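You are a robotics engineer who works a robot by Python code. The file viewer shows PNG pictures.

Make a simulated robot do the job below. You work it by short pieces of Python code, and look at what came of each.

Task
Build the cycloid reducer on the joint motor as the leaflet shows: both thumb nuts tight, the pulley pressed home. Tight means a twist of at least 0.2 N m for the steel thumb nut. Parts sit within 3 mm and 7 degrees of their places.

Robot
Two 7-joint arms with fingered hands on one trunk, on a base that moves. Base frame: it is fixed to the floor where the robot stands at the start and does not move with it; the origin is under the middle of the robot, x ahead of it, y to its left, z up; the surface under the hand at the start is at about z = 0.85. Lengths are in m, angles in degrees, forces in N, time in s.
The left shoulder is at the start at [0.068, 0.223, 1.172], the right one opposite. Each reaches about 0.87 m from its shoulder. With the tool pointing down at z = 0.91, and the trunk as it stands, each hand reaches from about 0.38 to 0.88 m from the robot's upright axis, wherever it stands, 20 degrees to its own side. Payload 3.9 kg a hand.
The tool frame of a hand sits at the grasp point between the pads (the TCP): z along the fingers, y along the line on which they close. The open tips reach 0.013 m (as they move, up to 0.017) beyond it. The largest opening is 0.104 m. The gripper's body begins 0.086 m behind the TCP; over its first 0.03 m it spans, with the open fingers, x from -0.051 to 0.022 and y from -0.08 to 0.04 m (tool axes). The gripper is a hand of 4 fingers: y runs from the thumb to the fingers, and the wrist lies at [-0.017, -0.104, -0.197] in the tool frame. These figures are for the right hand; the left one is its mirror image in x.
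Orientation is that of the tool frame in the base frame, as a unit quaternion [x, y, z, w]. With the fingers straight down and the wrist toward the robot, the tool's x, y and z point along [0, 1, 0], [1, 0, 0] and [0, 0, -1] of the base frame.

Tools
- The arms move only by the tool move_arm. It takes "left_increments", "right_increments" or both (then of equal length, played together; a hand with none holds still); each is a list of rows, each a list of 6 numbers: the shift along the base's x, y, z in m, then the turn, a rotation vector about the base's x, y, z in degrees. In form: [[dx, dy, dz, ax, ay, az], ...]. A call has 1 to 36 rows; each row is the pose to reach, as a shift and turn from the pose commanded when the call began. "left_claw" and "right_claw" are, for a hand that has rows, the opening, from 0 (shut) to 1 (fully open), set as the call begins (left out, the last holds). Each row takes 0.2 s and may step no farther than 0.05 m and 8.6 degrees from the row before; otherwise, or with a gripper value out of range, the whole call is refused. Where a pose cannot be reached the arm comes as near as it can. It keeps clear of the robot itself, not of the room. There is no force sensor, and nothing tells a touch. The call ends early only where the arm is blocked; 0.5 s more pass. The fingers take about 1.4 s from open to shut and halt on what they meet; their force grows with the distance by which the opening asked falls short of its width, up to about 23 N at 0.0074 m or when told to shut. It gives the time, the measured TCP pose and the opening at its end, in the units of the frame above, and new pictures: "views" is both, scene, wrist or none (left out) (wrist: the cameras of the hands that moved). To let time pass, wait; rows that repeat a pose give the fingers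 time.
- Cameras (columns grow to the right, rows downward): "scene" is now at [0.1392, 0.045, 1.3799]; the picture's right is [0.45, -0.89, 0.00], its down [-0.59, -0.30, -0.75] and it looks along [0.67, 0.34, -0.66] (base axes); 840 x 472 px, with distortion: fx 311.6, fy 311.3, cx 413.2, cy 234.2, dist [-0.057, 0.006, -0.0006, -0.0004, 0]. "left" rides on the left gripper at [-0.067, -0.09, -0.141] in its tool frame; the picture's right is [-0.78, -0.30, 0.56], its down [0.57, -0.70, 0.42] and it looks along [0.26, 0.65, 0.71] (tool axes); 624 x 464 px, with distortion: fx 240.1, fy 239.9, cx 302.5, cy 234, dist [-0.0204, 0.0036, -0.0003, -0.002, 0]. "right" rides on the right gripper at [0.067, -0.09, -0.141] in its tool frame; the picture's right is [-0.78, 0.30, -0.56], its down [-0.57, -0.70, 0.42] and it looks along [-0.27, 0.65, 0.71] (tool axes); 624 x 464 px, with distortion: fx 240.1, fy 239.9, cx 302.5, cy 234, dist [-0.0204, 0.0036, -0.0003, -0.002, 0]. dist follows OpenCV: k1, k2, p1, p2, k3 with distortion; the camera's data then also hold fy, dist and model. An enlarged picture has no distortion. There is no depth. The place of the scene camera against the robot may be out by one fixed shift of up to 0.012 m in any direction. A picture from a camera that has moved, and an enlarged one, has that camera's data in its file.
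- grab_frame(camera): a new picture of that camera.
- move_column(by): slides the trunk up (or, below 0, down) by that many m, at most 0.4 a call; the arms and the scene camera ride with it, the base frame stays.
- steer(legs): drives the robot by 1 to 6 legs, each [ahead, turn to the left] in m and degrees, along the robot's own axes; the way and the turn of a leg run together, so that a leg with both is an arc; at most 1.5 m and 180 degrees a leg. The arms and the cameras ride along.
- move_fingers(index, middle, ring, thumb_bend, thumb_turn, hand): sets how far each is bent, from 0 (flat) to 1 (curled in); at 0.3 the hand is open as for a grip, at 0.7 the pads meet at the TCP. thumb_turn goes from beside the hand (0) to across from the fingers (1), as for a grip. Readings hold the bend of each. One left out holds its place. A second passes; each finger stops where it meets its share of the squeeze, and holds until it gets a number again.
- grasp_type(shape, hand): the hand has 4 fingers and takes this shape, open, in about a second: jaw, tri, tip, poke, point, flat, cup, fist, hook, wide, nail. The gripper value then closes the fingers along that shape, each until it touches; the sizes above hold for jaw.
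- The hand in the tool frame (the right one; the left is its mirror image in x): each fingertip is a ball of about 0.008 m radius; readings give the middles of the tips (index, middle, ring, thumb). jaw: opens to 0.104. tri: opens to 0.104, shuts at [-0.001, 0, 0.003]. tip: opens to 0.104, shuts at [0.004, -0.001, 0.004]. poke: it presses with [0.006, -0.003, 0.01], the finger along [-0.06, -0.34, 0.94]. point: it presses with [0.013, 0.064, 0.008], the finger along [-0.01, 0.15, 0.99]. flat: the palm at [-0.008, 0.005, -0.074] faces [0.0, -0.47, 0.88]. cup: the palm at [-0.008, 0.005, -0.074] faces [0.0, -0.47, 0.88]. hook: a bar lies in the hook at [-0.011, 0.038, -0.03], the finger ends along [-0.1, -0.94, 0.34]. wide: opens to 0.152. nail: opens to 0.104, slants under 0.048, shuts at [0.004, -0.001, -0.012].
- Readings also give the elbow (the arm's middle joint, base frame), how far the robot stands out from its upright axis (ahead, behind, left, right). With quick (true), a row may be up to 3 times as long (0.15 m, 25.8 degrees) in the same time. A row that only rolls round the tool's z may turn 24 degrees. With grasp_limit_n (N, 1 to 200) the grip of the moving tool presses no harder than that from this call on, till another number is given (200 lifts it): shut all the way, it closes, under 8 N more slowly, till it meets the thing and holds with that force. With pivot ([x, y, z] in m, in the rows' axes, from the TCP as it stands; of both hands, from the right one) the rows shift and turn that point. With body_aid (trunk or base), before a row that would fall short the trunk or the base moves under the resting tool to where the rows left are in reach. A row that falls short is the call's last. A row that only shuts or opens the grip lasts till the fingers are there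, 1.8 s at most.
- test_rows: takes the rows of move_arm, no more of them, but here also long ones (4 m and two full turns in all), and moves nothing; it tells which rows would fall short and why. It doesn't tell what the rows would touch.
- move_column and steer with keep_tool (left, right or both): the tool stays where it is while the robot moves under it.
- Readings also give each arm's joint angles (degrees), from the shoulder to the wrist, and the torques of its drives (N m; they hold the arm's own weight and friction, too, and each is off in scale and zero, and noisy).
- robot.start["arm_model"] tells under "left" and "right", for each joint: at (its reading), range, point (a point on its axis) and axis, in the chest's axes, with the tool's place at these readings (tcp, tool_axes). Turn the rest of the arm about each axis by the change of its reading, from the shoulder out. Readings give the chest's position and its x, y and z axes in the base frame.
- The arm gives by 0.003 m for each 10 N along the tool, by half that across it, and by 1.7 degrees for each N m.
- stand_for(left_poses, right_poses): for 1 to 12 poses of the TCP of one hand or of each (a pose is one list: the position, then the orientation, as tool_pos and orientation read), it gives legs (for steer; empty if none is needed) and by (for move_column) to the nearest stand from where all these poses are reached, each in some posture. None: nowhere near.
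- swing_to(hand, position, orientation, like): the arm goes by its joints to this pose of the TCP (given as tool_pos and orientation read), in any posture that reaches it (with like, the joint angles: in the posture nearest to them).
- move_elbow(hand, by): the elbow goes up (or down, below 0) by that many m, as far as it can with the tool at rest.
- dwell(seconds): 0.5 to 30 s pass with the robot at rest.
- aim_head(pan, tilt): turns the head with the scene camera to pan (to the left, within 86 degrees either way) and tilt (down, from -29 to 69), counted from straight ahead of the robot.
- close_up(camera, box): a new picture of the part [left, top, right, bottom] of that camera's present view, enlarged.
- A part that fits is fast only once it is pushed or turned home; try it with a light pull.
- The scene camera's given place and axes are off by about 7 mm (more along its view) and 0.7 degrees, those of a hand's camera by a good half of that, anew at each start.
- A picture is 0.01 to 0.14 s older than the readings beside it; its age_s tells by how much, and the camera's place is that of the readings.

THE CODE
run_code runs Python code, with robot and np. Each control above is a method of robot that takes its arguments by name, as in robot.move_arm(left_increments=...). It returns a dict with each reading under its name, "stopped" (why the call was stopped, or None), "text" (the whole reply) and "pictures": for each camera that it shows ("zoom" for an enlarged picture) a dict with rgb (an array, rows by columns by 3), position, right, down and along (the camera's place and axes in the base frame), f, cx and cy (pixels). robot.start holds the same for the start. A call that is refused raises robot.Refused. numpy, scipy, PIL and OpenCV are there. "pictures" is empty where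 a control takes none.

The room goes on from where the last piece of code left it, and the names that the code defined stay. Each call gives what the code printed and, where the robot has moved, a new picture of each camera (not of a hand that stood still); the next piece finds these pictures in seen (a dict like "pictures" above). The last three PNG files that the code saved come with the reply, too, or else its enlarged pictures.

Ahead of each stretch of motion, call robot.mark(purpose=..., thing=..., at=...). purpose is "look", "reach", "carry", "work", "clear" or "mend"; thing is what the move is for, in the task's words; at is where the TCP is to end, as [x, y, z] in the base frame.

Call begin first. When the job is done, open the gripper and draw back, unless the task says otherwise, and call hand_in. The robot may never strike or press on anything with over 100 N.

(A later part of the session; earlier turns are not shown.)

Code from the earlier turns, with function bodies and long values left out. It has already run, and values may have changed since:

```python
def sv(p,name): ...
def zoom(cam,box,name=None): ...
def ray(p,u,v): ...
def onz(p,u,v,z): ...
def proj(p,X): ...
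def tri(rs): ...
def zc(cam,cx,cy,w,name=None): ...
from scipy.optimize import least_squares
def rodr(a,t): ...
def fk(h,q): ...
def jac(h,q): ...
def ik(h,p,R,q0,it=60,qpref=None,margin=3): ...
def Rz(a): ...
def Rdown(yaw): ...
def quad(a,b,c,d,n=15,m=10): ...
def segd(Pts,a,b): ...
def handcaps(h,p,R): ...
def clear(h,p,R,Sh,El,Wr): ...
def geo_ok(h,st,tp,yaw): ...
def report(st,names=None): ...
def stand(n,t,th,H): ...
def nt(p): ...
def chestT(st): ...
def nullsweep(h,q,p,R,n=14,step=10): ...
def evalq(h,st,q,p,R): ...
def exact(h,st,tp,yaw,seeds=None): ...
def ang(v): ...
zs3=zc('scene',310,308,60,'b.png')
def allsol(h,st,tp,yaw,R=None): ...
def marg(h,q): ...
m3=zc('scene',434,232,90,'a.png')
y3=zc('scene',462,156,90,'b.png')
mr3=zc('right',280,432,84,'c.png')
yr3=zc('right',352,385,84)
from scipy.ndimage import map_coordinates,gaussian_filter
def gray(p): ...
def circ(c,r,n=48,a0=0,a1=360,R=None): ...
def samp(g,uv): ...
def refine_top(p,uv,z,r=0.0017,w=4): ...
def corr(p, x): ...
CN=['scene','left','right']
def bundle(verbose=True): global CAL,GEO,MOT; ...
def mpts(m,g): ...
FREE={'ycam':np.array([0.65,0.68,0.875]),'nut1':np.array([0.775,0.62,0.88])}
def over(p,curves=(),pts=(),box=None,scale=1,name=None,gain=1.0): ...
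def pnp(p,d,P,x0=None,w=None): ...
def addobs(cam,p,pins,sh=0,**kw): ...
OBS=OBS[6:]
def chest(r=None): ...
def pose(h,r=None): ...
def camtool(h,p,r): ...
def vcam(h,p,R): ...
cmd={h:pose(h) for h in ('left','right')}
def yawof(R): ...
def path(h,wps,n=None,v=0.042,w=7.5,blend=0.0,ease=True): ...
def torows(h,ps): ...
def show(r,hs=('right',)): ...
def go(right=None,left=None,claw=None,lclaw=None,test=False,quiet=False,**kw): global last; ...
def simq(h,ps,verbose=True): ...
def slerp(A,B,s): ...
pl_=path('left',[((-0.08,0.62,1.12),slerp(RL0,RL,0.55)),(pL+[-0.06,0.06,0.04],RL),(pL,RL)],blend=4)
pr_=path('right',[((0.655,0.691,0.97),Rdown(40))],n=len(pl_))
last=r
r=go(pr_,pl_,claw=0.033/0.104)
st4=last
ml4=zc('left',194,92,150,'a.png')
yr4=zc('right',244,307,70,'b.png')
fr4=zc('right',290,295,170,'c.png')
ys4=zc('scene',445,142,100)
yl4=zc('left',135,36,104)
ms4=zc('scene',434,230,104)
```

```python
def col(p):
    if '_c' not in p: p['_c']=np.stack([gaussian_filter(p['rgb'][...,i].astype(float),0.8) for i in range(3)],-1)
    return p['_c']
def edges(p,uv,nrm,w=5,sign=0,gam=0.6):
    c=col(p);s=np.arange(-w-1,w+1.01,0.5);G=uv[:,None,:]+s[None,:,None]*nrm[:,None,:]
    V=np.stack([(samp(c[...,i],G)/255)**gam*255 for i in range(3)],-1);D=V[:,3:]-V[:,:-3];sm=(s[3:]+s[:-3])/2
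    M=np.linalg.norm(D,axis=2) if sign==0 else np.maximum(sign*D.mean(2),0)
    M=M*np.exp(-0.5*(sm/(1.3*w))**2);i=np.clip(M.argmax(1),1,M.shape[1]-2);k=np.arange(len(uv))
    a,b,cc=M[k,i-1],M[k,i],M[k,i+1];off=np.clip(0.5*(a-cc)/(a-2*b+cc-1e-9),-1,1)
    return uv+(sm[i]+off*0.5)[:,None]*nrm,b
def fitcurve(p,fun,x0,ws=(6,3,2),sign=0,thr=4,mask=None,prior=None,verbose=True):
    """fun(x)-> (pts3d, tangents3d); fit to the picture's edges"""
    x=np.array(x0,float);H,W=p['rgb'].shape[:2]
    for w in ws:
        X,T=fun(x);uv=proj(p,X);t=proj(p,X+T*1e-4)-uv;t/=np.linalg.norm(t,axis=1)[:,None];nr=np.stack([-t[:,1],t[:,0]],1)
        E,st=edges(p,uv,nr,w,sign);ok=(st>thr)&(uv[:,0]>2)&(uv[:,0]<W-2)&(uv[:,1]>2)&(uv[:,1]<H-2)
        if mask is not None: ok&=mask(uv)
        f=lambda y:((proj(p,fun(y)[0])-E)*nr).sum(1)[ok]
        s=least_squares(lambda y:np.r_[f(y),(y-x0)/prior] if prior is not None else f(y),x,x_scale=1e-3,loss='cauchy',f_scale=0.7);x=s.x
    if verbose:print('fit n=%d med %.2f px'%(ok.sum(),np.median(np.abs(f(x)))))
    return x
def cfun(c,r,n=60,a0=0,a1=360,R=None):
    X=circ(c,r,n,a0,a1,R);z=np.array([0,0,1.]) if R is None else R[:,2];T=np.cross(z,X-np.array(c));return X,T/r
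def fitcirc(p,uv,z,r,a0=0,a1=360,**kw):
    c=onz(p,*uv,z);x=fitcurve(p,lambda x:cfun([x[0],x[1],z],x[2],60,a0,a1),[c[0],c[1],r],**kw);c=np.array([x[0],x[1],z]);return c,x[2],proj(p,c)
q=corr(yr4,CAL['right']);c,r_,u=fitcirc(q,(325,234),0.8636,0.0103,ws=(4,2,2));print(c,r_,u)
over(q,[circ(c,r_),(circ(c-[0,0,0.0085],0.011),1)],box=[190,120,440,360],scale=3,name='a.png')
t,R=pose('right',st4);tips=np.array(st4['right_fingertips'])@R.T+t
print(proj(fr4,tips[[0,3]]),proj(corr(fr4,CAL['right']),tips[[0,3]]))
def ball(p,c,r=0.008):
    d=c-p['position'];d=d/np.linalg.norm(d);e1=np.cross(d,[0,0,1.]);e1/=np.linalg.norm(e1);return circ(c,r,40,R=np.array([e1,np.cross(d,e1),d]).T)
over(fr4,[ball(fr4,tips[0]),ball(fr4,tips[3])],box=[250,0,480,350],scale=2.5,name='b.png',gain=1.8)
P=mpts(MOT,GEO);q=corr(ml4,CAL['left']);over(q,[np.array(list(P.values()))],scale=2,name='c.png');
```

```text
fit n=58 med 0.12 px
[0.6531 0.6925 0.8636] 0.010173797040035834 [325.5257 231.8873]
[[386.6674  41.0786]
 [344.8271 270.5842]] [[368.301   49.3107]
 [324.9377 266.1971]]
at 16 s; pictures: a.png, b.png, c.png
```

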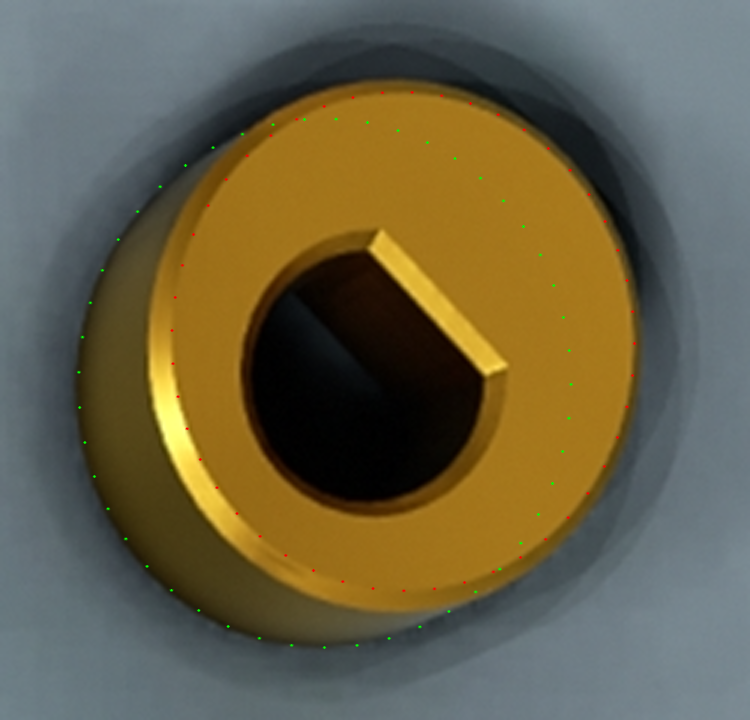

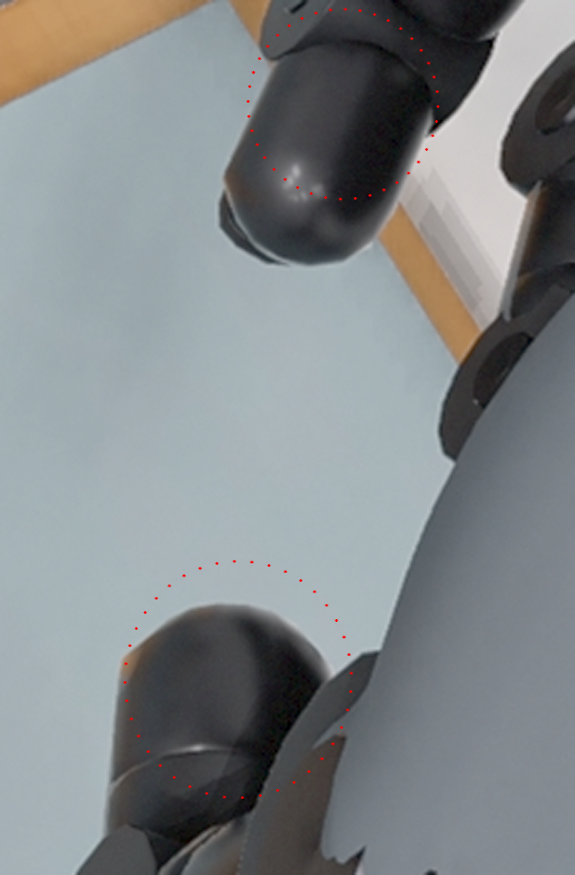

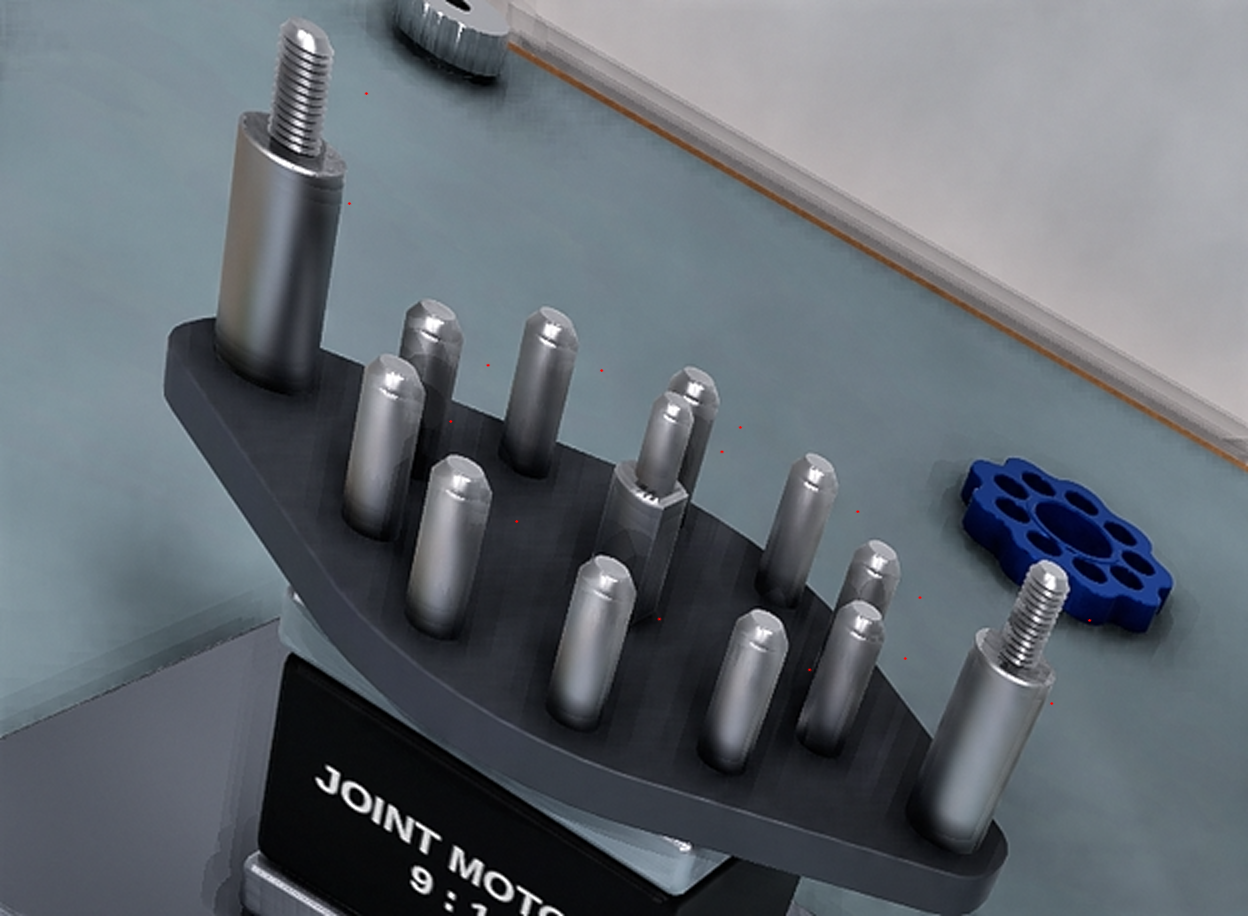

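```python
for c,p,d in OBS:
    p['pre']=not any(p is x for x in (m3,y3,mr3,yr3))
def add2(cam,p,**d):
    p['pre']=False;OBS.append((cam,p,{k:np.array(v,float) for k,v in d.items()}))
add2('left',ml4,p0=(217.7,155),p1=(197,182.3),p2=(231.3,233.3),p3=(304.3,283.3),p4=(381.3,309.3),p5=(431.3,304.8),p6=(438.8,274.8),p7=(407.8,231.3),p8=(347.8,188.3),p9=(276.3,158.3),pilot=(336.8,200.3),sL=(153.3,14),sR=(524.3,283.8))
add2('left',yl4,ycam=(127,158),nut1=(533,214),sL=(428,234))
add2('scene',ys4,ycam=(389,367.5),nut1=(760,283))
add2('right',yr4,ycam=(325.5,231.9))
ms4['pre']=False
addobs('scene',ms4,[(372,136),(326,179),(319,239),(354,292),(419,318),(487,305),(532,259),(536,199),(499,148),(437,123)],0,pilot=(430,203),sL=(337,44),sR=(534,330))
TIPOBS=[(fr4,st4,0,(374,72),np.array([-0.1,-0.75,0.65])),(fr4,st4,3,(337,282),np.array([0.05,0.75,0.65]))]
def odo(p,o):
    q=dict(p);R=Rz(np.degrees(o[2]));q['position']=R@p['position']+[o[0],o[1],0]
    for k in('right','down','along'):q[k]=R@np.array(p[k])
    return q
def bundle(verbose=True):
    global MOT,GEO,CAL,ODO
    fn=list(FREE);keys=[]
    key=lambda c,p:(c,)+tuple(np.round(p['position'],4))
    for c,p,d in OBS:
        if key(c,p) not in keys:keys.append(key(c,p))
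    x0=np.r_[MOT,GEO,np.zeros(18),np.concatenate([FREE[k] for k in fn]),np.zeros(4+6*len(keys))]
    o=27+3*len(fn)+4
    def f(x,split=False):
        P=mpts(x[:4],x[4:9]);P.update({k:x[27+3*i:30+3*i] for i,k in enumerate(fn)});res=[]
        for c,p,d in OBS:
            i=CN.index(c);j=keys.index(key(c,p))
            q=corr(odo(p,x[o-4:o-1]) if p['pre'] else p,x[9+6*i:15+6*i]+x[o+6*j:o+6*j+6])
            res.append((np.atleast_2d(proj(q,np.array([P[k] for k in d])))-np.array(list(d.values()))).ravel()/0.7)
        for p,r,k,uv,dv in TIPOBS:
            t,R=pose('right',r);res.append((proj(corr(p,x[21:27]),t+R@(np.array(r['right_fingertips'][k])+x[o-1]*dv))-uv)/4)
        if split:return res
        res.append(x[9:27]/np.r_[[0.008]*3,[0.008]*3,[0.003]*3,[0.005]*3,[0.003]*3,[0.005]*3])
        res.append(x[o-4:o]/[0.005,0.005,0.008,0.003])
        res.append(x[o:]/np.tile([0.0007]*3+[0.0012]*3,len(keys)))
        return np.concatenate(res)
    s=least_squares(f,x0,x_scale=np.r_[[1e-3]*3,0.1,[1e-3]*(len(x0)-4)],loss='soft_l1',f_scale=3);x=s.x
    MOT=x[:4];GEO=x[4:9];CAL={c:x[9+6*i:15+6*i] for i,c in enumerate(CN)};ODO=x[o-4:o-1]
    for i,k in enumerate(fn):FREE[k]=x[27+3*i:30+3*i]
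    sd=np.sqrt(np.diag(np.linalg.inv(s.jac.T@s.jac)))
    if verbose:
        print('MOT',MOT,sd[:4]);print('GEO',GEO*1000,sd[4:9]*1000);print('odo,ext',x[o-4:o]*1000,sd[o-4:o]*1000)
        for i,c in enumerate(CN):print(c,CAL[c]*1000,sd[9+6*i:15+6*i]*1000)
        print(FREE,sd[27:o-4]);print([round(float(np.sqrt((r**2).mean())*0.7),2) for r in f(x,True)]);print(np.round(x[o:].reshape(-1,6)*1000,1))
bundle()
```

```text
MOT [ 0.4377  0.5023  0.9485 78.192 ] [0.0012 0.0007 0.002  0.0904]
GEO [31.8693  9.6082 52.7046 21.4655  7.6351] [0.0874 0.1217 0.1431 0.1047 0.1374]
odo,ext [-1.012   0.1659  1.6351  1.8533] [0.9658 1.3585 1.3327 0.7817]
scene [  2.8906   2.4572  18.5298  -5.1119 -10.5468  -9.4677] [1.2387 1.1639 1.5207 1.4446 1.4267 1.4914]
left [-1.0328  0.9966  4.1866 -1.2939 -8.4755  1.0663] [1.102  1.1575 1.4819 1.4302 1.5383 1.53  ]
right [ 0.6609 -4.8476 -7.6438  3.0921  1.4468 -8.1106] [0.6493 0.6937 1.4036 1.8268 1.5486 1.5742]
{'ycam': array([0.6542, 0.6974, 0.8607]), 'nut1': array([0.7804, 0.6337, 0.8654])} [0.0015 0.0009 0.0023 0.0018 0.001  0.0023]
[0.32, 0.68, 0.47, 0.03, 0.24, 0.5, 0.55, 1.52, 0.43, 0.2, 0.37, 0.42, 0.48, 0.47, 0.03, 0.61, 0.29, 0.1]
[[ 0.  -0.2  0.5 -0.3 -0.2  0.1]
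 [-0.3  0.5 -0.1 -0.5  0.1 -0.1]
 [-0.4  0.   0.2 -0.1 -1.5  0. ]
 [-0.1 -0.  -0.1  0.2 -0.5 -0. ]
 [ 0.2  0.3 -0.6  1.7  0.1 -0. ]
 [-0.2 -0.8  0.4  0.6 -0.2 -0.4]
 [-0.1  0.2 -0.3 -0.3  0.4 -0.5]
 [ 0.6  0.8 -0.3 -0.5  1.2  0.5]
 [ 0.1 -0.6  0.3 -0.8 -0.2 -0.1]
 [-0.  -0.3  0.1  0.2 -0.   0.1]]
at 16 s; pictures: none, as the robot has not moved
```

```python
def off(h='right'): return pose(h)[0]-cmd[h][0]
Rg=Rdown(40);tgt=FREE['ycam']-Rg@np.array([0.005,-0.0007,0])-off();tgt[2]=0.884
robot.mark(purpose='reach',thing='yellow cam',at=[tgt[0],tgt[1],0.85])
r=go(path('right',[(tgt,Rg)],v=0.03));st5=r
yr5=zc('right',280,290,90,'a.png');fr5=zc('right',290,295,170,'b.png');yl5=zc('left',115,36,104,'c.png');ys5=zc('scene',445,150,100)
```

```text
["right joints allow a turn about the tool's z of: [40.0, -10.0]"]
right t=18.0 [0.6609 0.6943 0.8844] yaw 40.2 err mm [0.5 1.3 0.4] deg [0.1 0.2 0.2] w 0.032 elbow [0.5539, 0.3594, 1.3088] H 1.4207
  q [49.1, 50.3, -79.8, 43.7, -128.8, 32.1, -108.5] tq [14.97, 9.46, 4.74, -1.38, 0.2, -0.15, 0.13]
  tips [[0.0094, 0.0239, -0.0124], [-0.0109, -0.0031, -0.0461], [-0.03, -0.0072, -0.0542], [0.0013, -0.0253, -0.012]] [0.7, 0.93, 0.95, 0.5, 1.0]
at 18 s; pictures: scene, right, a.png, b.png, c.png
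```

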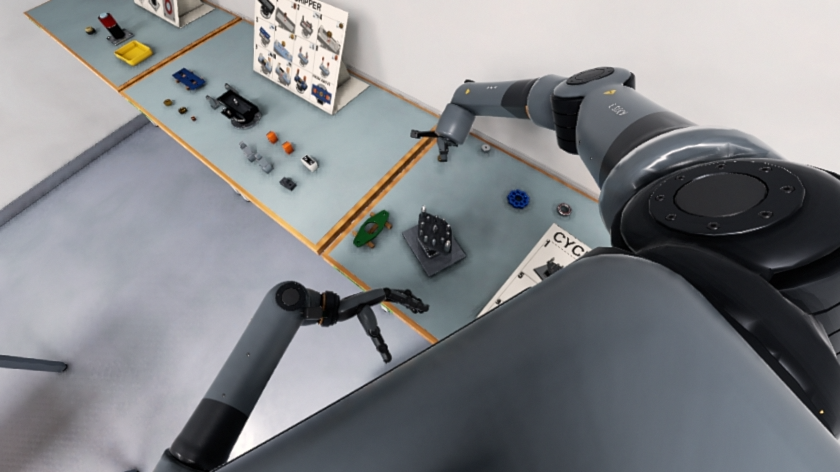

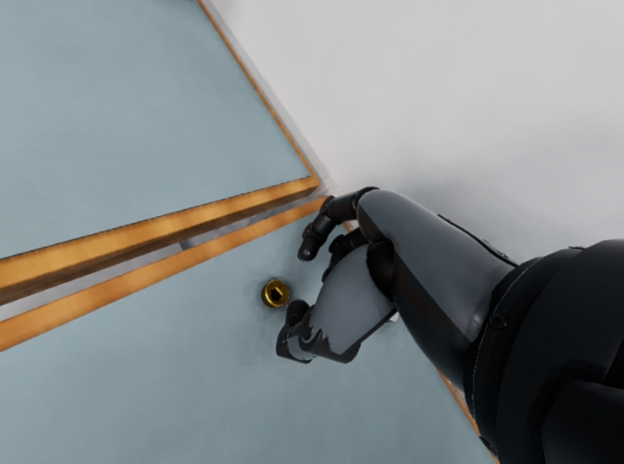

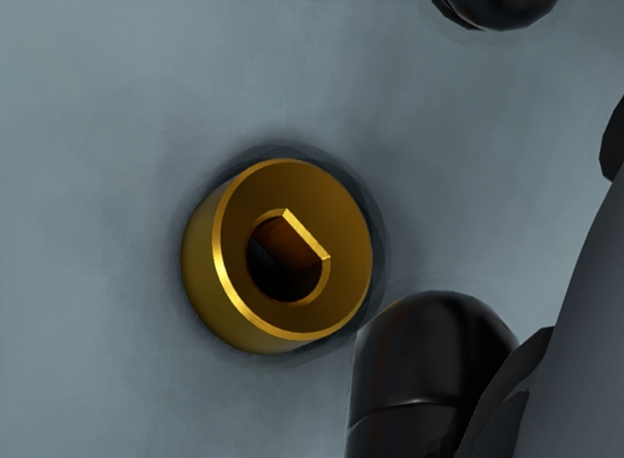

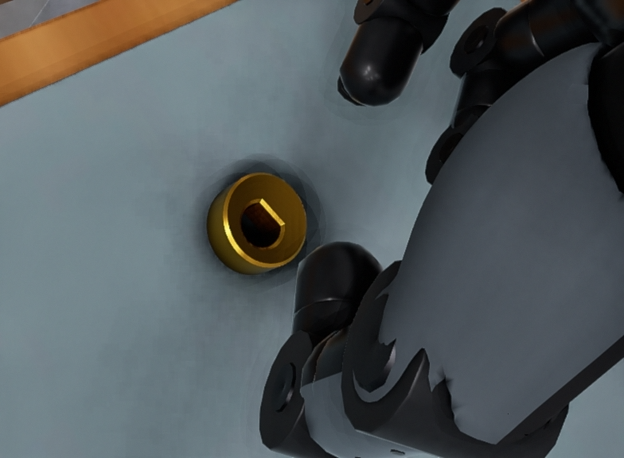

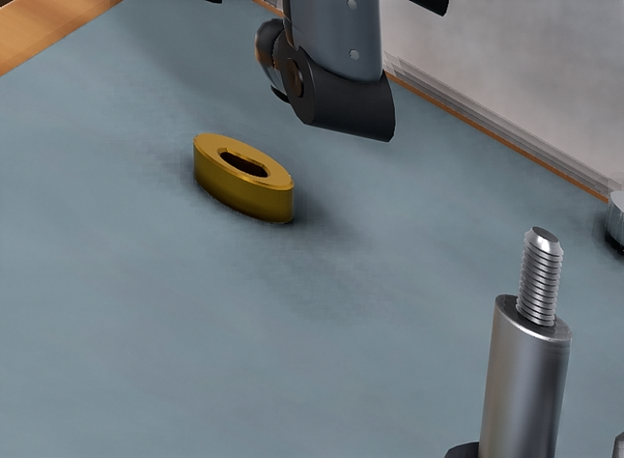

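```python
q=corr(yr5,CAL['right']);c5,r5,u=fitcirc(q,(296,247),FREE['ycam'][2],0.0102,ws=(4,2,2));print(c5,r5,u)
over(q,[circ(c5,r5)],box=[160,130,400,370],scale=3,name='a.png')
q4=corr(yr4,CAL['right']);c4,r4,u4=fitcirc(q4,(325,232),FREE['ycam'][2],0.0102,ws=(2,2));print(c4,r4)
add2('right',yr5,ycam=u);bundle()
for qq,A,B in ((corr(yr4,CAL['right']),(316.7,196.3),(359.3,242)),(corr(yr5,CAL['right']),(286.5,208),(330.5,258))):
    a=onz(qq,*A,FREE['ycam'][2]);b=onz(qq,*B,FREE['ycam'][2]);print('flat normal',ang(b-a)+90,np.linalg.norm(b-a))
```

```text
fit n=60 med 0.25 px
[0.6542 0.6968 0.8607] 0.010231772425756515 [297.963  244.9594]
fit n=58 med 0.12 px
[0.6541 0.697  0.8607] 0.0102219077175024
MOT [ 0.4376  0.5021  0.9487 78.1834] [0.0011 0.0006 0.0019 0.0883]
GEO [31.8602  9.6058 52.6898 21.4589  7.6331] [0.0857 0.1215 0.1405 0.1038 0.1373]
odo,ext [-0.987   0.1845  1.6318  1.8692] [0.9641 1.3431 1.3323 0.7809]
scene [  2.8967   2.5119  18.5036  -5.1396 -10.4718  -9.3409] [1.2389 1.1556 1.5159 1.4232 1.4123 1.4675]
left [-0.9242  0.9654  4.1512 -1.2622 -8.3369  1.1801] [1.0839 1.1197 1.4755 1.4254 1.5182 1.4965]
right [ 0.6364 -4.9173 -7.6251  2.7413  1.4377 -8.1306] [0.6395 0.6767 1.403  1.6968 1.4973 1.5741]
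{'ycam': array([0.654 , 0.6971, 0.8609]), 'nut1': array([0.7802, 0.6334, 0.8657])} [0.0015 0.0008 0.0022 0.0018 0.0008 0.0022]
[0.32, 0.68, 0.47, 0.04, 0.24, 0.5, 0.55, 1.52, 0.42, 0.2, 0.37, 0.42, 0.48, 0.47, 0.01, 0.61, 0.02, 0.3, 0.1]
[[ 0.  -0.2  0.5 -0.3 -0.1  0.1]
 [-0.3  0.6 -0.1 -0.5  0.1 -0.2]
 [-0.4  0.   0.2 -0.1 -1.5  0. ]
 [-0.1 -0.1 -0.1  0.2 -0.5  0. ]
 [ 0.2  0.3 -0.6  1.7  0.  -0. ]
 [-0.2 -0.8  0.4  0.6 -0.2 -0.4]
 [-0.1  0.3 -0.3 -0.3  0.4 -0.5]
 [ 0.6  0.9 -0.3 -0.6  1.2  0.5]
 [ 0.1 -0.6  0.3 -0.9 -0.2 -0.1]
 [ 0.  -0.1  0.   0.1  0.   0. ]
 [-0.1 -0.2  0.   0.1 -0.1  0. ]]
flat normal 24.222849320883185 0.007979154823539709
flat normal 23.067425362707624 0.008059586772770197
at 18 s; pictures: a.png
```

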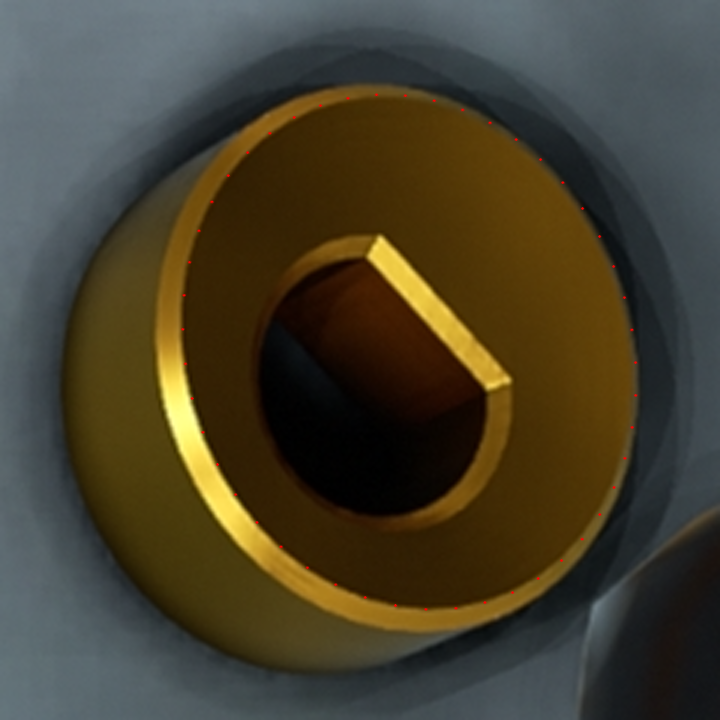

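```python
t,R=pose('right',st5);tips=np.array(st5['right_fingertips'])@R.T+t
tb=[tips[0]+R@(0.0019*TIPOBS[0][4]),tips[3]+R@(0.0019*TIPOBS[1][4])]
yl5b=zc('left',112,20,70);ql=corr(yl5b,CAL['left']);yc=FREE['ycam']
over(ql,[ball(ql,tb[0],0.0072),(ball(ql,tb[1],0.0075),1),(circ(yc,0.0102),2)],scale=1.5,name='a.png',gain=1.5)
q=corr(yr5,CAL['right'])
x=fitcurve(q,lambda x:cfun([yc[0],yc[1],x[0]],x[1],60,120,240),[yc[2]-0.0008,0.011],ws=(3,2));print('upper side edge',x,x[0]-yc[2])
c=c5
xb=fitcurve(q,lambda x:cfun([c[0],c[1],x[0]],0.011,40,130,220),[yc[2]-0.0085],ws=(5,3,2));print('bottom',xb,xb-yc[2])
hc,hr,_=fitcirc(q,(289,257),yc[2],0.0055,a0=75,a1=330,ws=(4,2,2));print('hole',hc-c,hr,ang(c-hc),np.linalg.norm(c-hc))
a=onz(q,286.5,208,yc[2]);b=onz(q,330.5,258,yc[2]);print('flat dist',np.linalg.norm((a+b)/2-hc),ang((a+b)/2-hc))
over(q,[circ([c[0],c[1],xb[0]],0.011),(circ(hc,hr),1),(circ([c[0],c[1],x[0]],x[1]),2)],box=[160,130,400,370],scale=3,name='b.png',gain=1.4);
```

```text
fit n=60 med 0.41 px
upper side edge [0.8607 0.0113] -0.00018408243032286276
fit n=40 med 0.08 px
bottom [0.8515] [-0.0094]
fit n=60 med 0.47 px
hole [-0.002  -0.0011  0.0002] 0.0055298194300827325 28.44317659052906 0.0023284438765868508
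flat dist 0.004323198255430122 26.702005184327252
at 18 s; pictures: a.png, b.png
```

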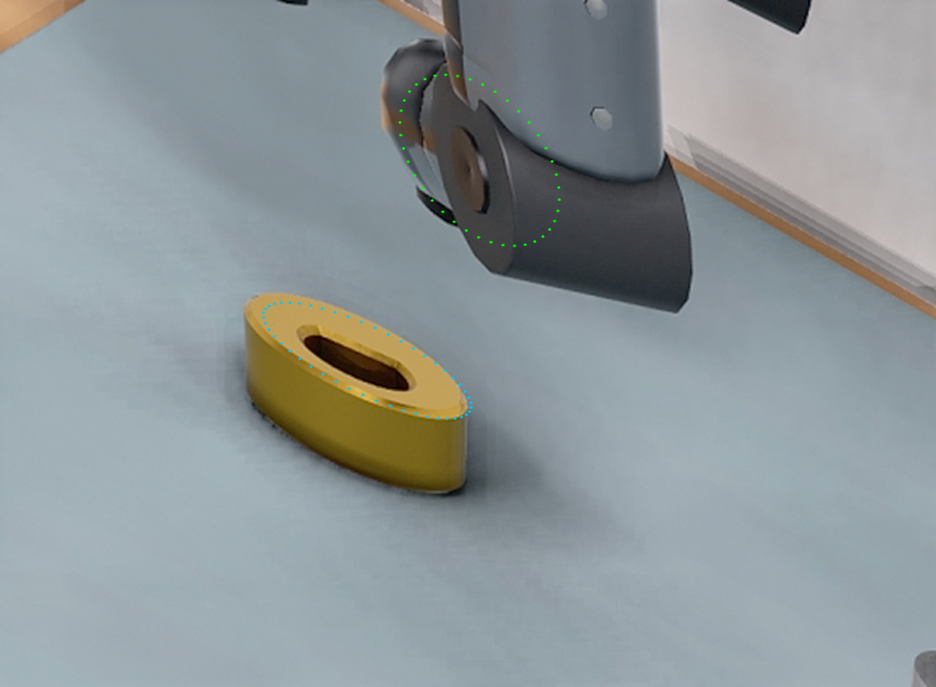

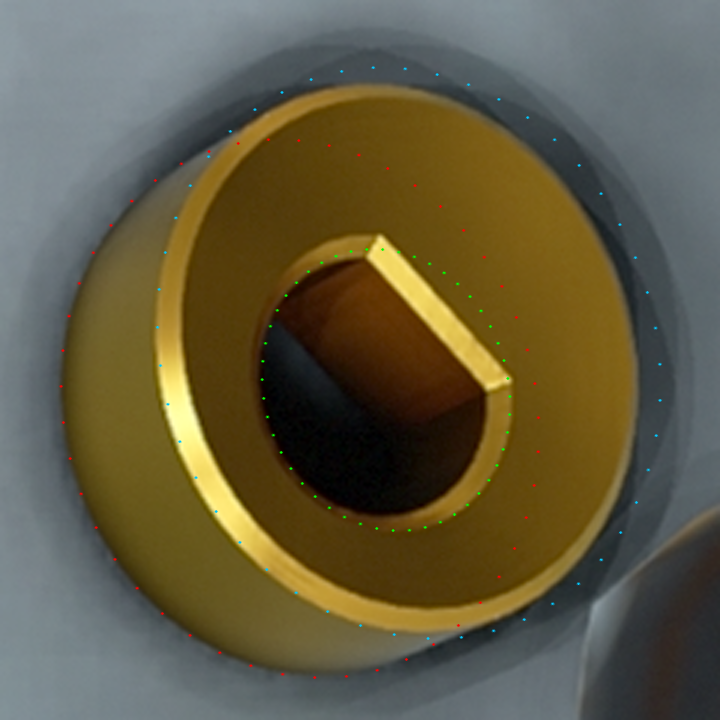

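```python
TZ=0.851
Rg=Rdown(40);yc=np.array([0.6542,0.6969,0.861])
tgt=yc-Rg@np.array([-0.001,0.0,0])-np.array([0.0003,0.001,0]);tgt[2]=0.880
robot.mark(purpose='reach',thing='yellow cam',at=[tgt[0],tgt[1],0.863])
r=robot.grasp_type(shape='tri',hand='right');last=r;show(r)
r=go(path('right',[(tgt,Rg)],n=5),claw=0.032/0.104);st6=r
fr6=zc('right',290,295,170,'a.png');yl6=zc('left',112,20,80,'b.png')
```

```text
right t=18.9 [0.6604 0.6943 0.8842] yaw 40.2 err mm [-0.   1.3  0.2] deg [0.1 0.2 0.2] w 0.0922 elbow [0.5539, 0.3594, 1.3088] H 1.4207
  q [49.1, 50.3, -79.8, 43.8, -128.9, 32.1, -108.3] tq [14.67, 10.29, 5.28, -1.99, 0.12, -0.18, 0.12]
  tips [[0.0122, 0.0579, 0.0033], [-0.0107, 0.0559, 0.0043], [-0.03, -0.0072, -0.0542], [0.0004, -0.0577, 0.0021]] [0.33, 0.33, 0.95, 0.36, 0.98]
["right joints allow a turn about the tool's z of: [40.0, -10.0]"]
right t=21.5 [0.6533 0.6974 0.8794] yaw 40.2 err mm [ 0.   0.7 -0.6] deg [0.1 0.2 0.2] w 0.0303 elbow [0.5508, 0.3645, 1.3058] H 1.4207
  q [49.3, 49.2, -80.0, 43.4, -129.9, 32.5, -107.1] tq [14.77, 9.87, 4.79, -2.09, 0.11, -0.17, 0.14]
  tips [[0.0094, 0.0232, 0.0032], [-0.0105, 0.0224, 0.0043], [-0.03, -0.0072, -0.0542], [-0.0005, -0.0249, 0.0027]] [0.58, 0.58, 0.95, 0.59, 1.0]
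at 22 s; pictures: scene, right, a.png, b.png
```

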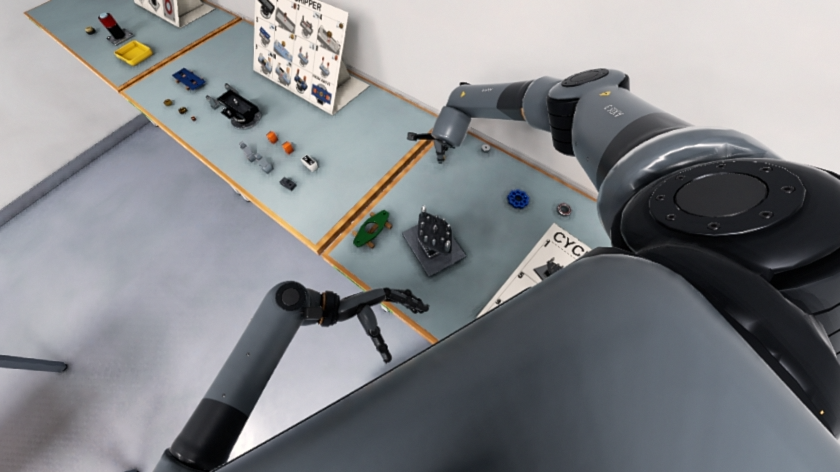

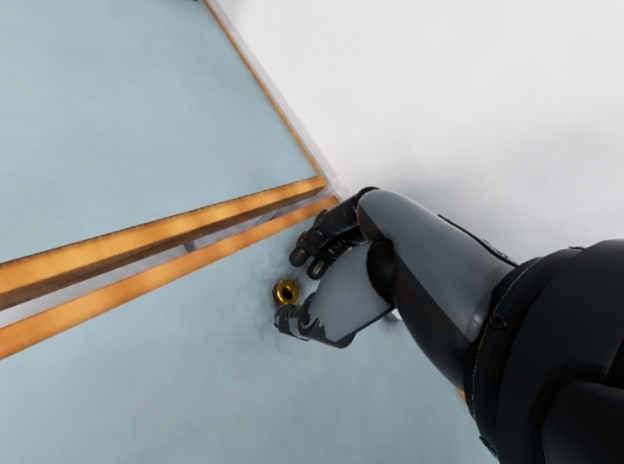

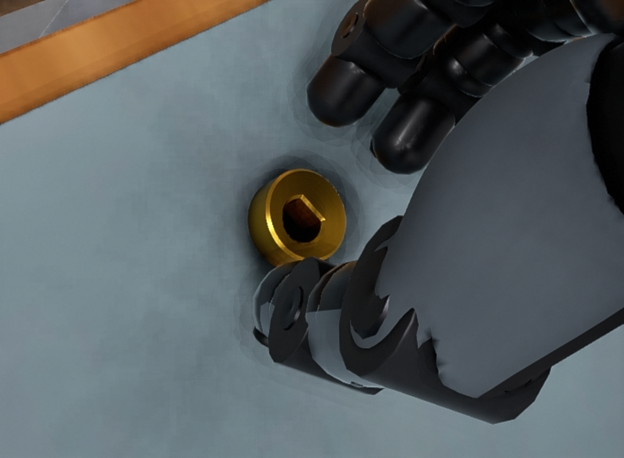

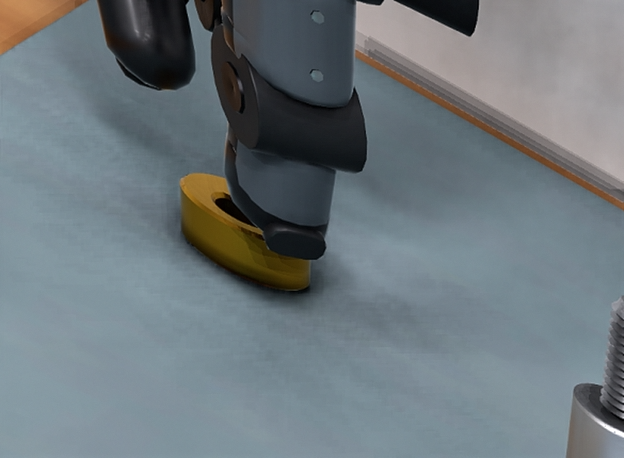

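```python
def tipsw(r=None):
    r=r or last;t,R=pose('right',r);return np.array(r['right_fingertips'])@R.T+t
tp=tipsw();R=pose('right')[1]
tb=[tp[i]+R@np.array([0,s*0.001,0.0016]) for i,s in ((0,-1),(1,-1),(3,1))]
q=corr(fr6,CAL['right']);ql=corr(yl6,CAL['left'])
over(q,[(ball(q,b,0.0072),i) for i,b in enumerate(tb)]+[(circ(yc,0.0102),3)],box=[220,30,460,400],scale=2.5,name='a.png',gain=1.8)
over(ql,[(ball(ql,b,0.0072),i) for i,b in enumerate(tb)]+[(circ(yc,0.0102),3)],box=[80,0,400,320],scale=2.5,name='b.png',gain=1.8)
print(R.T@(yc-pose('right')[0]))
```

```text
[-0.001   0.0004  0.0184]
at 22 s; pictures: a.png, b.png
```

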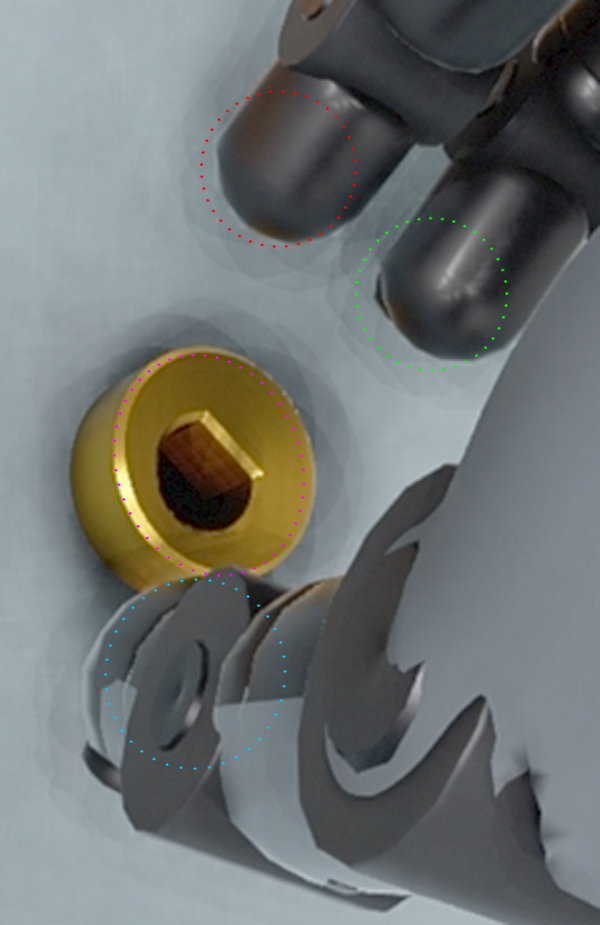

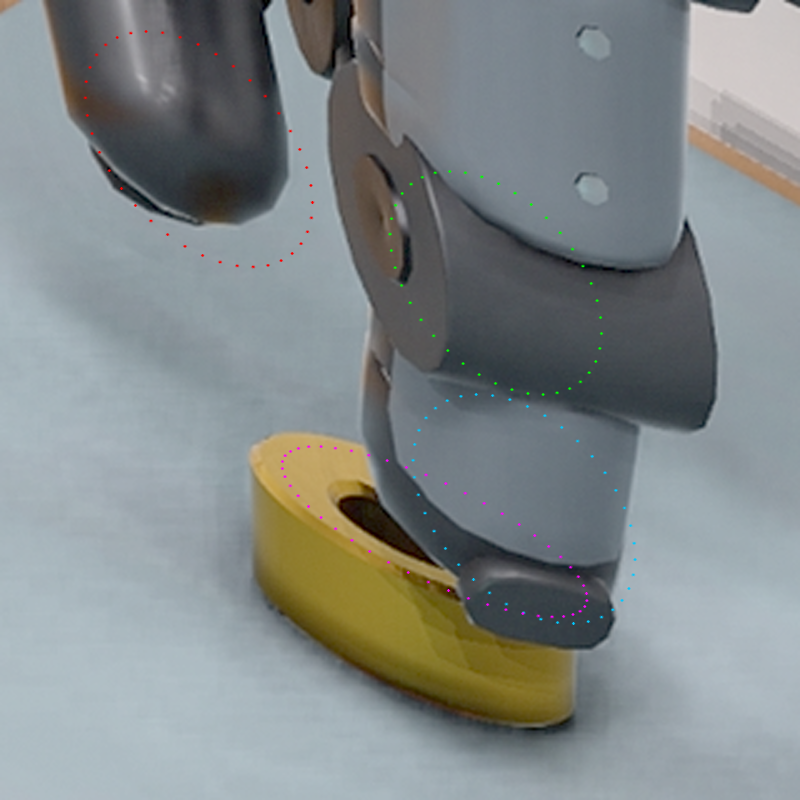

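```python
tgt=cmd['right'][0].copy();tgt[2]=0.863
r=go(path('right',[(tgt,Rg)],n=3))
r=go([cmd['right']],claw=0,grasp_limit_n=10);st7=r
fr7=zc('right',295,285,110,'a.png');yl7=zc('left',108,26,70,'b.png')
```

```text
["right joints allow a turn about the tool's z of: [30.0, -10.0]"]
right t=22.4 [0.6519 0.6977 0.8621] yaw 40.2 err mm [-1.4  1.  -0.9] deg [0.  0.4 0.2] w 0.0303 elbow [0.5368, 0.3707, 1.2935] H 1.4207
  q [48.4, 45.2, -79.6, 37.3, -128.7, 30.1, -109.5] tq [14.18, 9.93, 4.33, -2.27, 0.2, -0.17, 0.06]
  tips [[0.0094, 0.0232, 0.0032], [-0.0105, 0.0224, 0.0043], [-0.03, -0.0072, -0.0542], [-0.0005, -0.0249, 0.0027]] [0.58, 0.58, 0.95, 0.59, 1.0]
["right joints allow a turn about the tool's z of: [30.0, -10.0]"]
right t=23.5 [0.6522 0.6979 0.862 ] yaw 40.2 err mm [-1.1  1.2 -1. ] deg [0.1 0.2 0.2] w 0.0148 elbow [0.5379, 0.3673, 1.2938] H 1.4207
  q [48.4, 45.1, -79.6, 37.1, -128.8, 30.1, -109.5] tq [13.62, 8.76, 3.55, -1.29, 0.17, 0.09, 0.09]
  tips [[0.0081, 0.012, 0.0043], [-0.0102, 0.0166, 0.004], [-0.03, -0.0072, -0.0542], [0.0002, -0.0204, 0.0031]] [0.66, 0.64, 0.95, 0.62, 1.0]
at 23 s; pictures: scene, right, a.png, b.png
```

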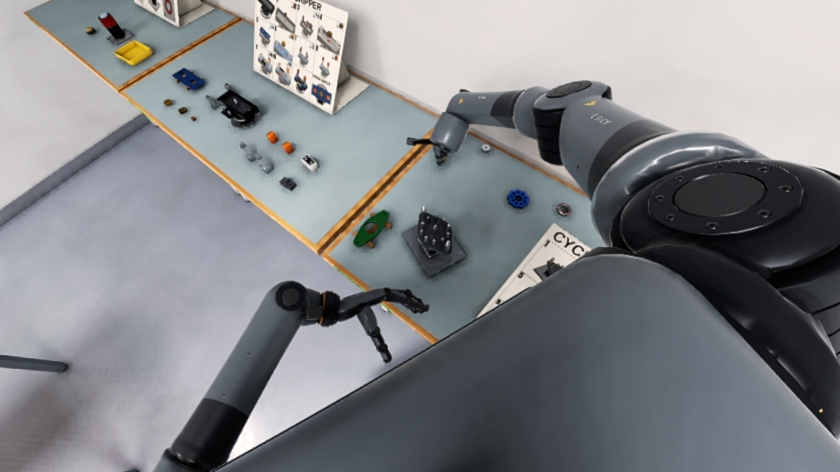

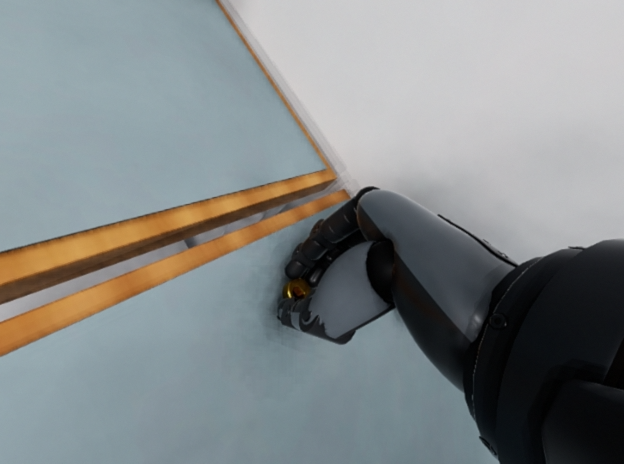

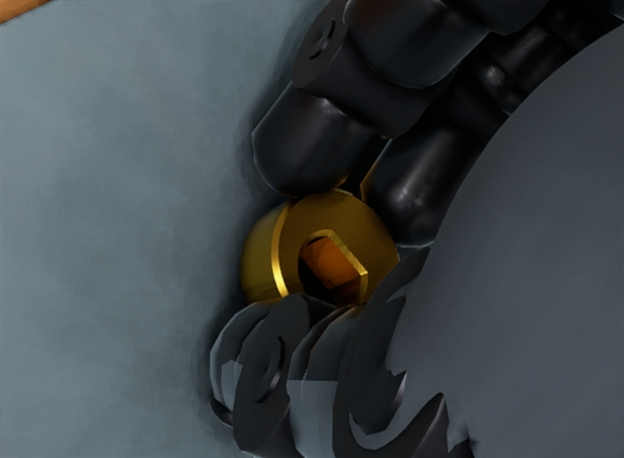

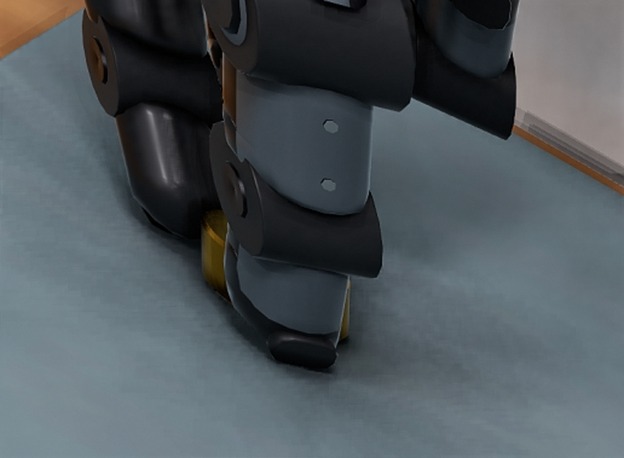

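```python
zD=MOT[2]-0.0005
for p,A,B in ((m3,(421.2,216.4),(446,203.2)),(zs3,(392.8,283.6),(426.4,260.4))):
    q=corr(p,CAL['scene']);a=onz(q,*A,zD);b=onz(q,*B,zD);print('shaft flat',ang(b-a)-90,np.linalg.norm(b-a))
p0=cmd['right'][0];Rp=Rdown(-86)
hov=np.r_[MOT[:2],0.980]-Rp@np.array([-0.004,-0.0037,0])
ps=path('right',[(p0+[0,0,0.03],Rg),(p0+[-0.04,-0.04,0.13],Rdown(20)),(hov+[0.02,0.02,0.045],Rdown(-75)),(hov+[0,0,0.02],Rp),(hov,Rp)],v=0.03,blend=1.5)
print(len(ps));simq('right',ps[1::3]);t=go(ps,test=True)
```

```text
shaft flat -100.71563171826423 0.007267709638094768
shaft flat -106.68789781464963 0.0071595543836977605
24
[0.653 0.697 0.871] 40 True [  49   47  -80   41 -130   31 -108] c 0.126 [0.54 0.37 1.3 ]
[0.632 0.675 0.946] 29 True [  54   61  -81   68 -135   51  -88] c 0.153 [0.59 0.34 1.36]
[0.6   0.645 0.996] 12 True [  56   66  -79   82 -133   72  -71] c 0.185 [0.6  0.34 1.38]
[0.565 0.613 1.003] -10 True [  56   63  -76   84 -129   88  -52] c 0.185 [0.59 0.35 1.37]
[0.531 0.581 1.01 ] -32 True [  54   60  -73   84 -121  100  -33] c 0.182 [0.58 0.35 1.36]
[0.496 0.55  1.018] -54 True [  50   58  -68   84 -112  107  -12] c 0.171 [0.58 0.35 1.34]
[0.461 0.518 1.021] -75 True [  45   58  -62   86 -103  109    9] c 0.153 [0.58 0.33 1.32]
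[0.442 0.499 0.981] -86 True [  40   55  -62   83 -101  104   18] c 0.124 [0.57 0.32 1.3 ]
every row is in reach
right fingertips at the last pose, as now bent (base frame): [[0.45, 0.489, 0.976], [0.431, 0.483, 0.976], [0.41, 0.505, 1.034], [0.439, 0.52, 0.977]]
at 23 s; pictures: scene
```

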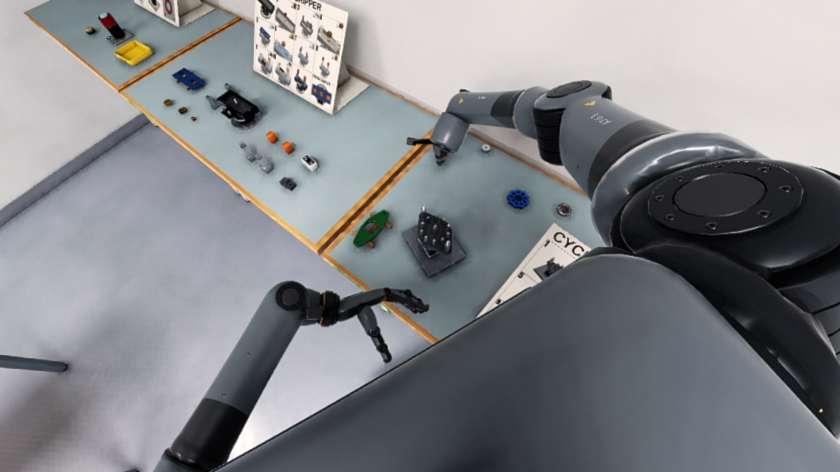

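```python
robot.mark(purpose='carry',thing='yellow cam',at=[hov[0],hov[1],0.954])
r=go(ps);st8=r
r8=zc('right',285,292,130,'a.png');l8=zc('left',198,78,104,'b.png');s8=zc('scene',434,228,104,'c.png')
```

```text
["right joints allow a turn about the tool's z of: [150.0, -150.0]"]
right t=28.5 [0.44   0.4991 0.9798] yaw -86.2 err mm [-1.9  0.4 -0.2] deg [ 0.  -0.1 -0.2] w 0.0 elbow [0.5728, 0.3382, 1.3223] H 1.4194
  q [47.0, 56.9, -72.9, 83.1, -94.1, 98.5, 19.6] tq [12.19, 7.66, 6.73, 1.31, 0.86, 0.74, 0.06]
  tips [[0.0072, 0.0034, 0.0038], [-0.011, 0.0016, 0.0034], [-0.0304, -0.0044, -0.0639], [-0.0009, -0.0048, 0.0016]] [0.71, 0.72, 1.0, 0.71, 1.0]
at 29 s; pictures: scene, right, a.png, b.png, c.png
```

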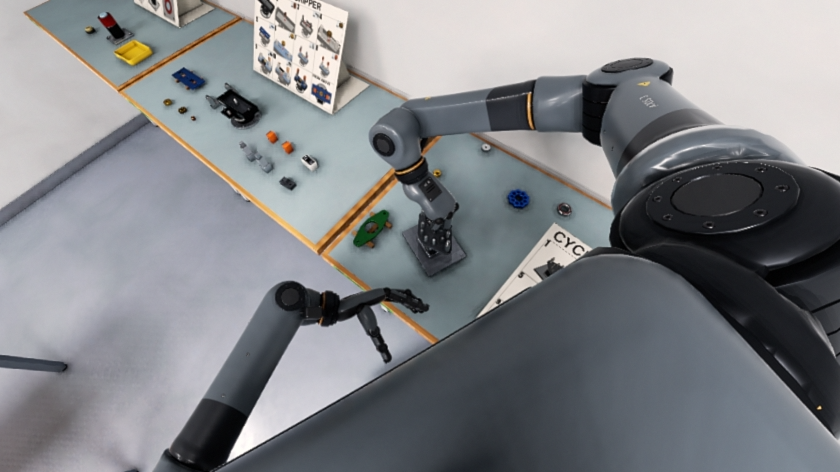

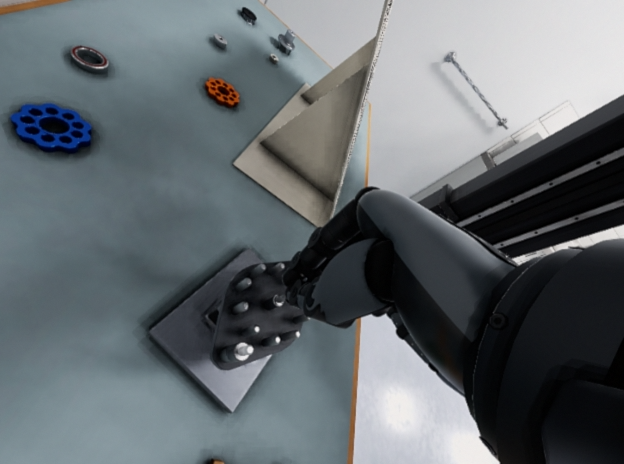

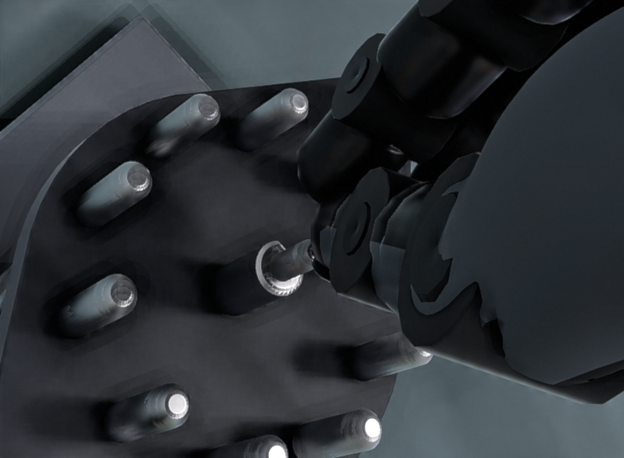

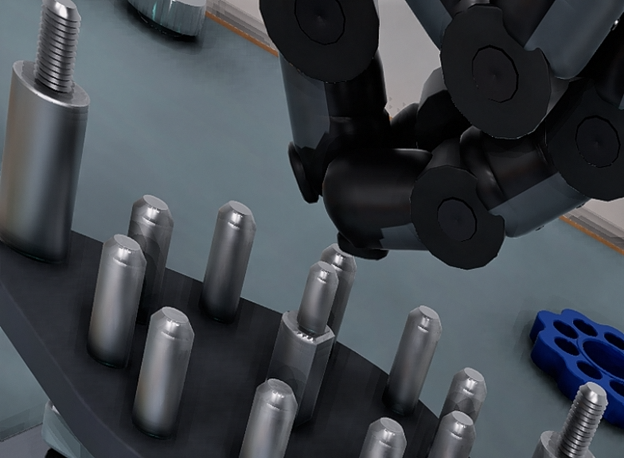

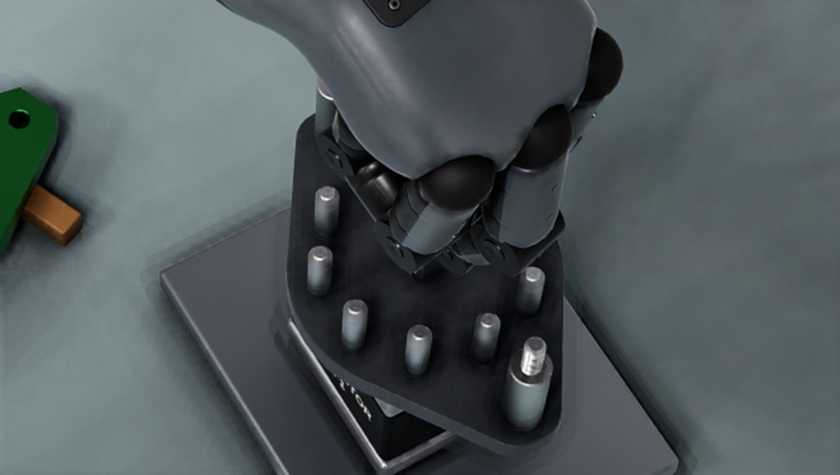

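```python
s8b=zc('scene',437,174,70,'a.png');l8b=grab=robot.grab_frame(camera='left')['pictures']['left'];sv(l8b,'b.png')
pp=onz(corr(seen['scene'],CAL['scene']),437,174,0.858);print(pp,proj(corr(l8b,CAL['left']),pp))
u=proj(corr(l8b,CAL['left']),pp);l8c=zc('left',u[0],u[1],80,'c.png')
```

```text
[0.6016 0.6613 0.858 ] [111.8144  50.6249]
at 29 s; pictures: a.png, b.png, c.png
```

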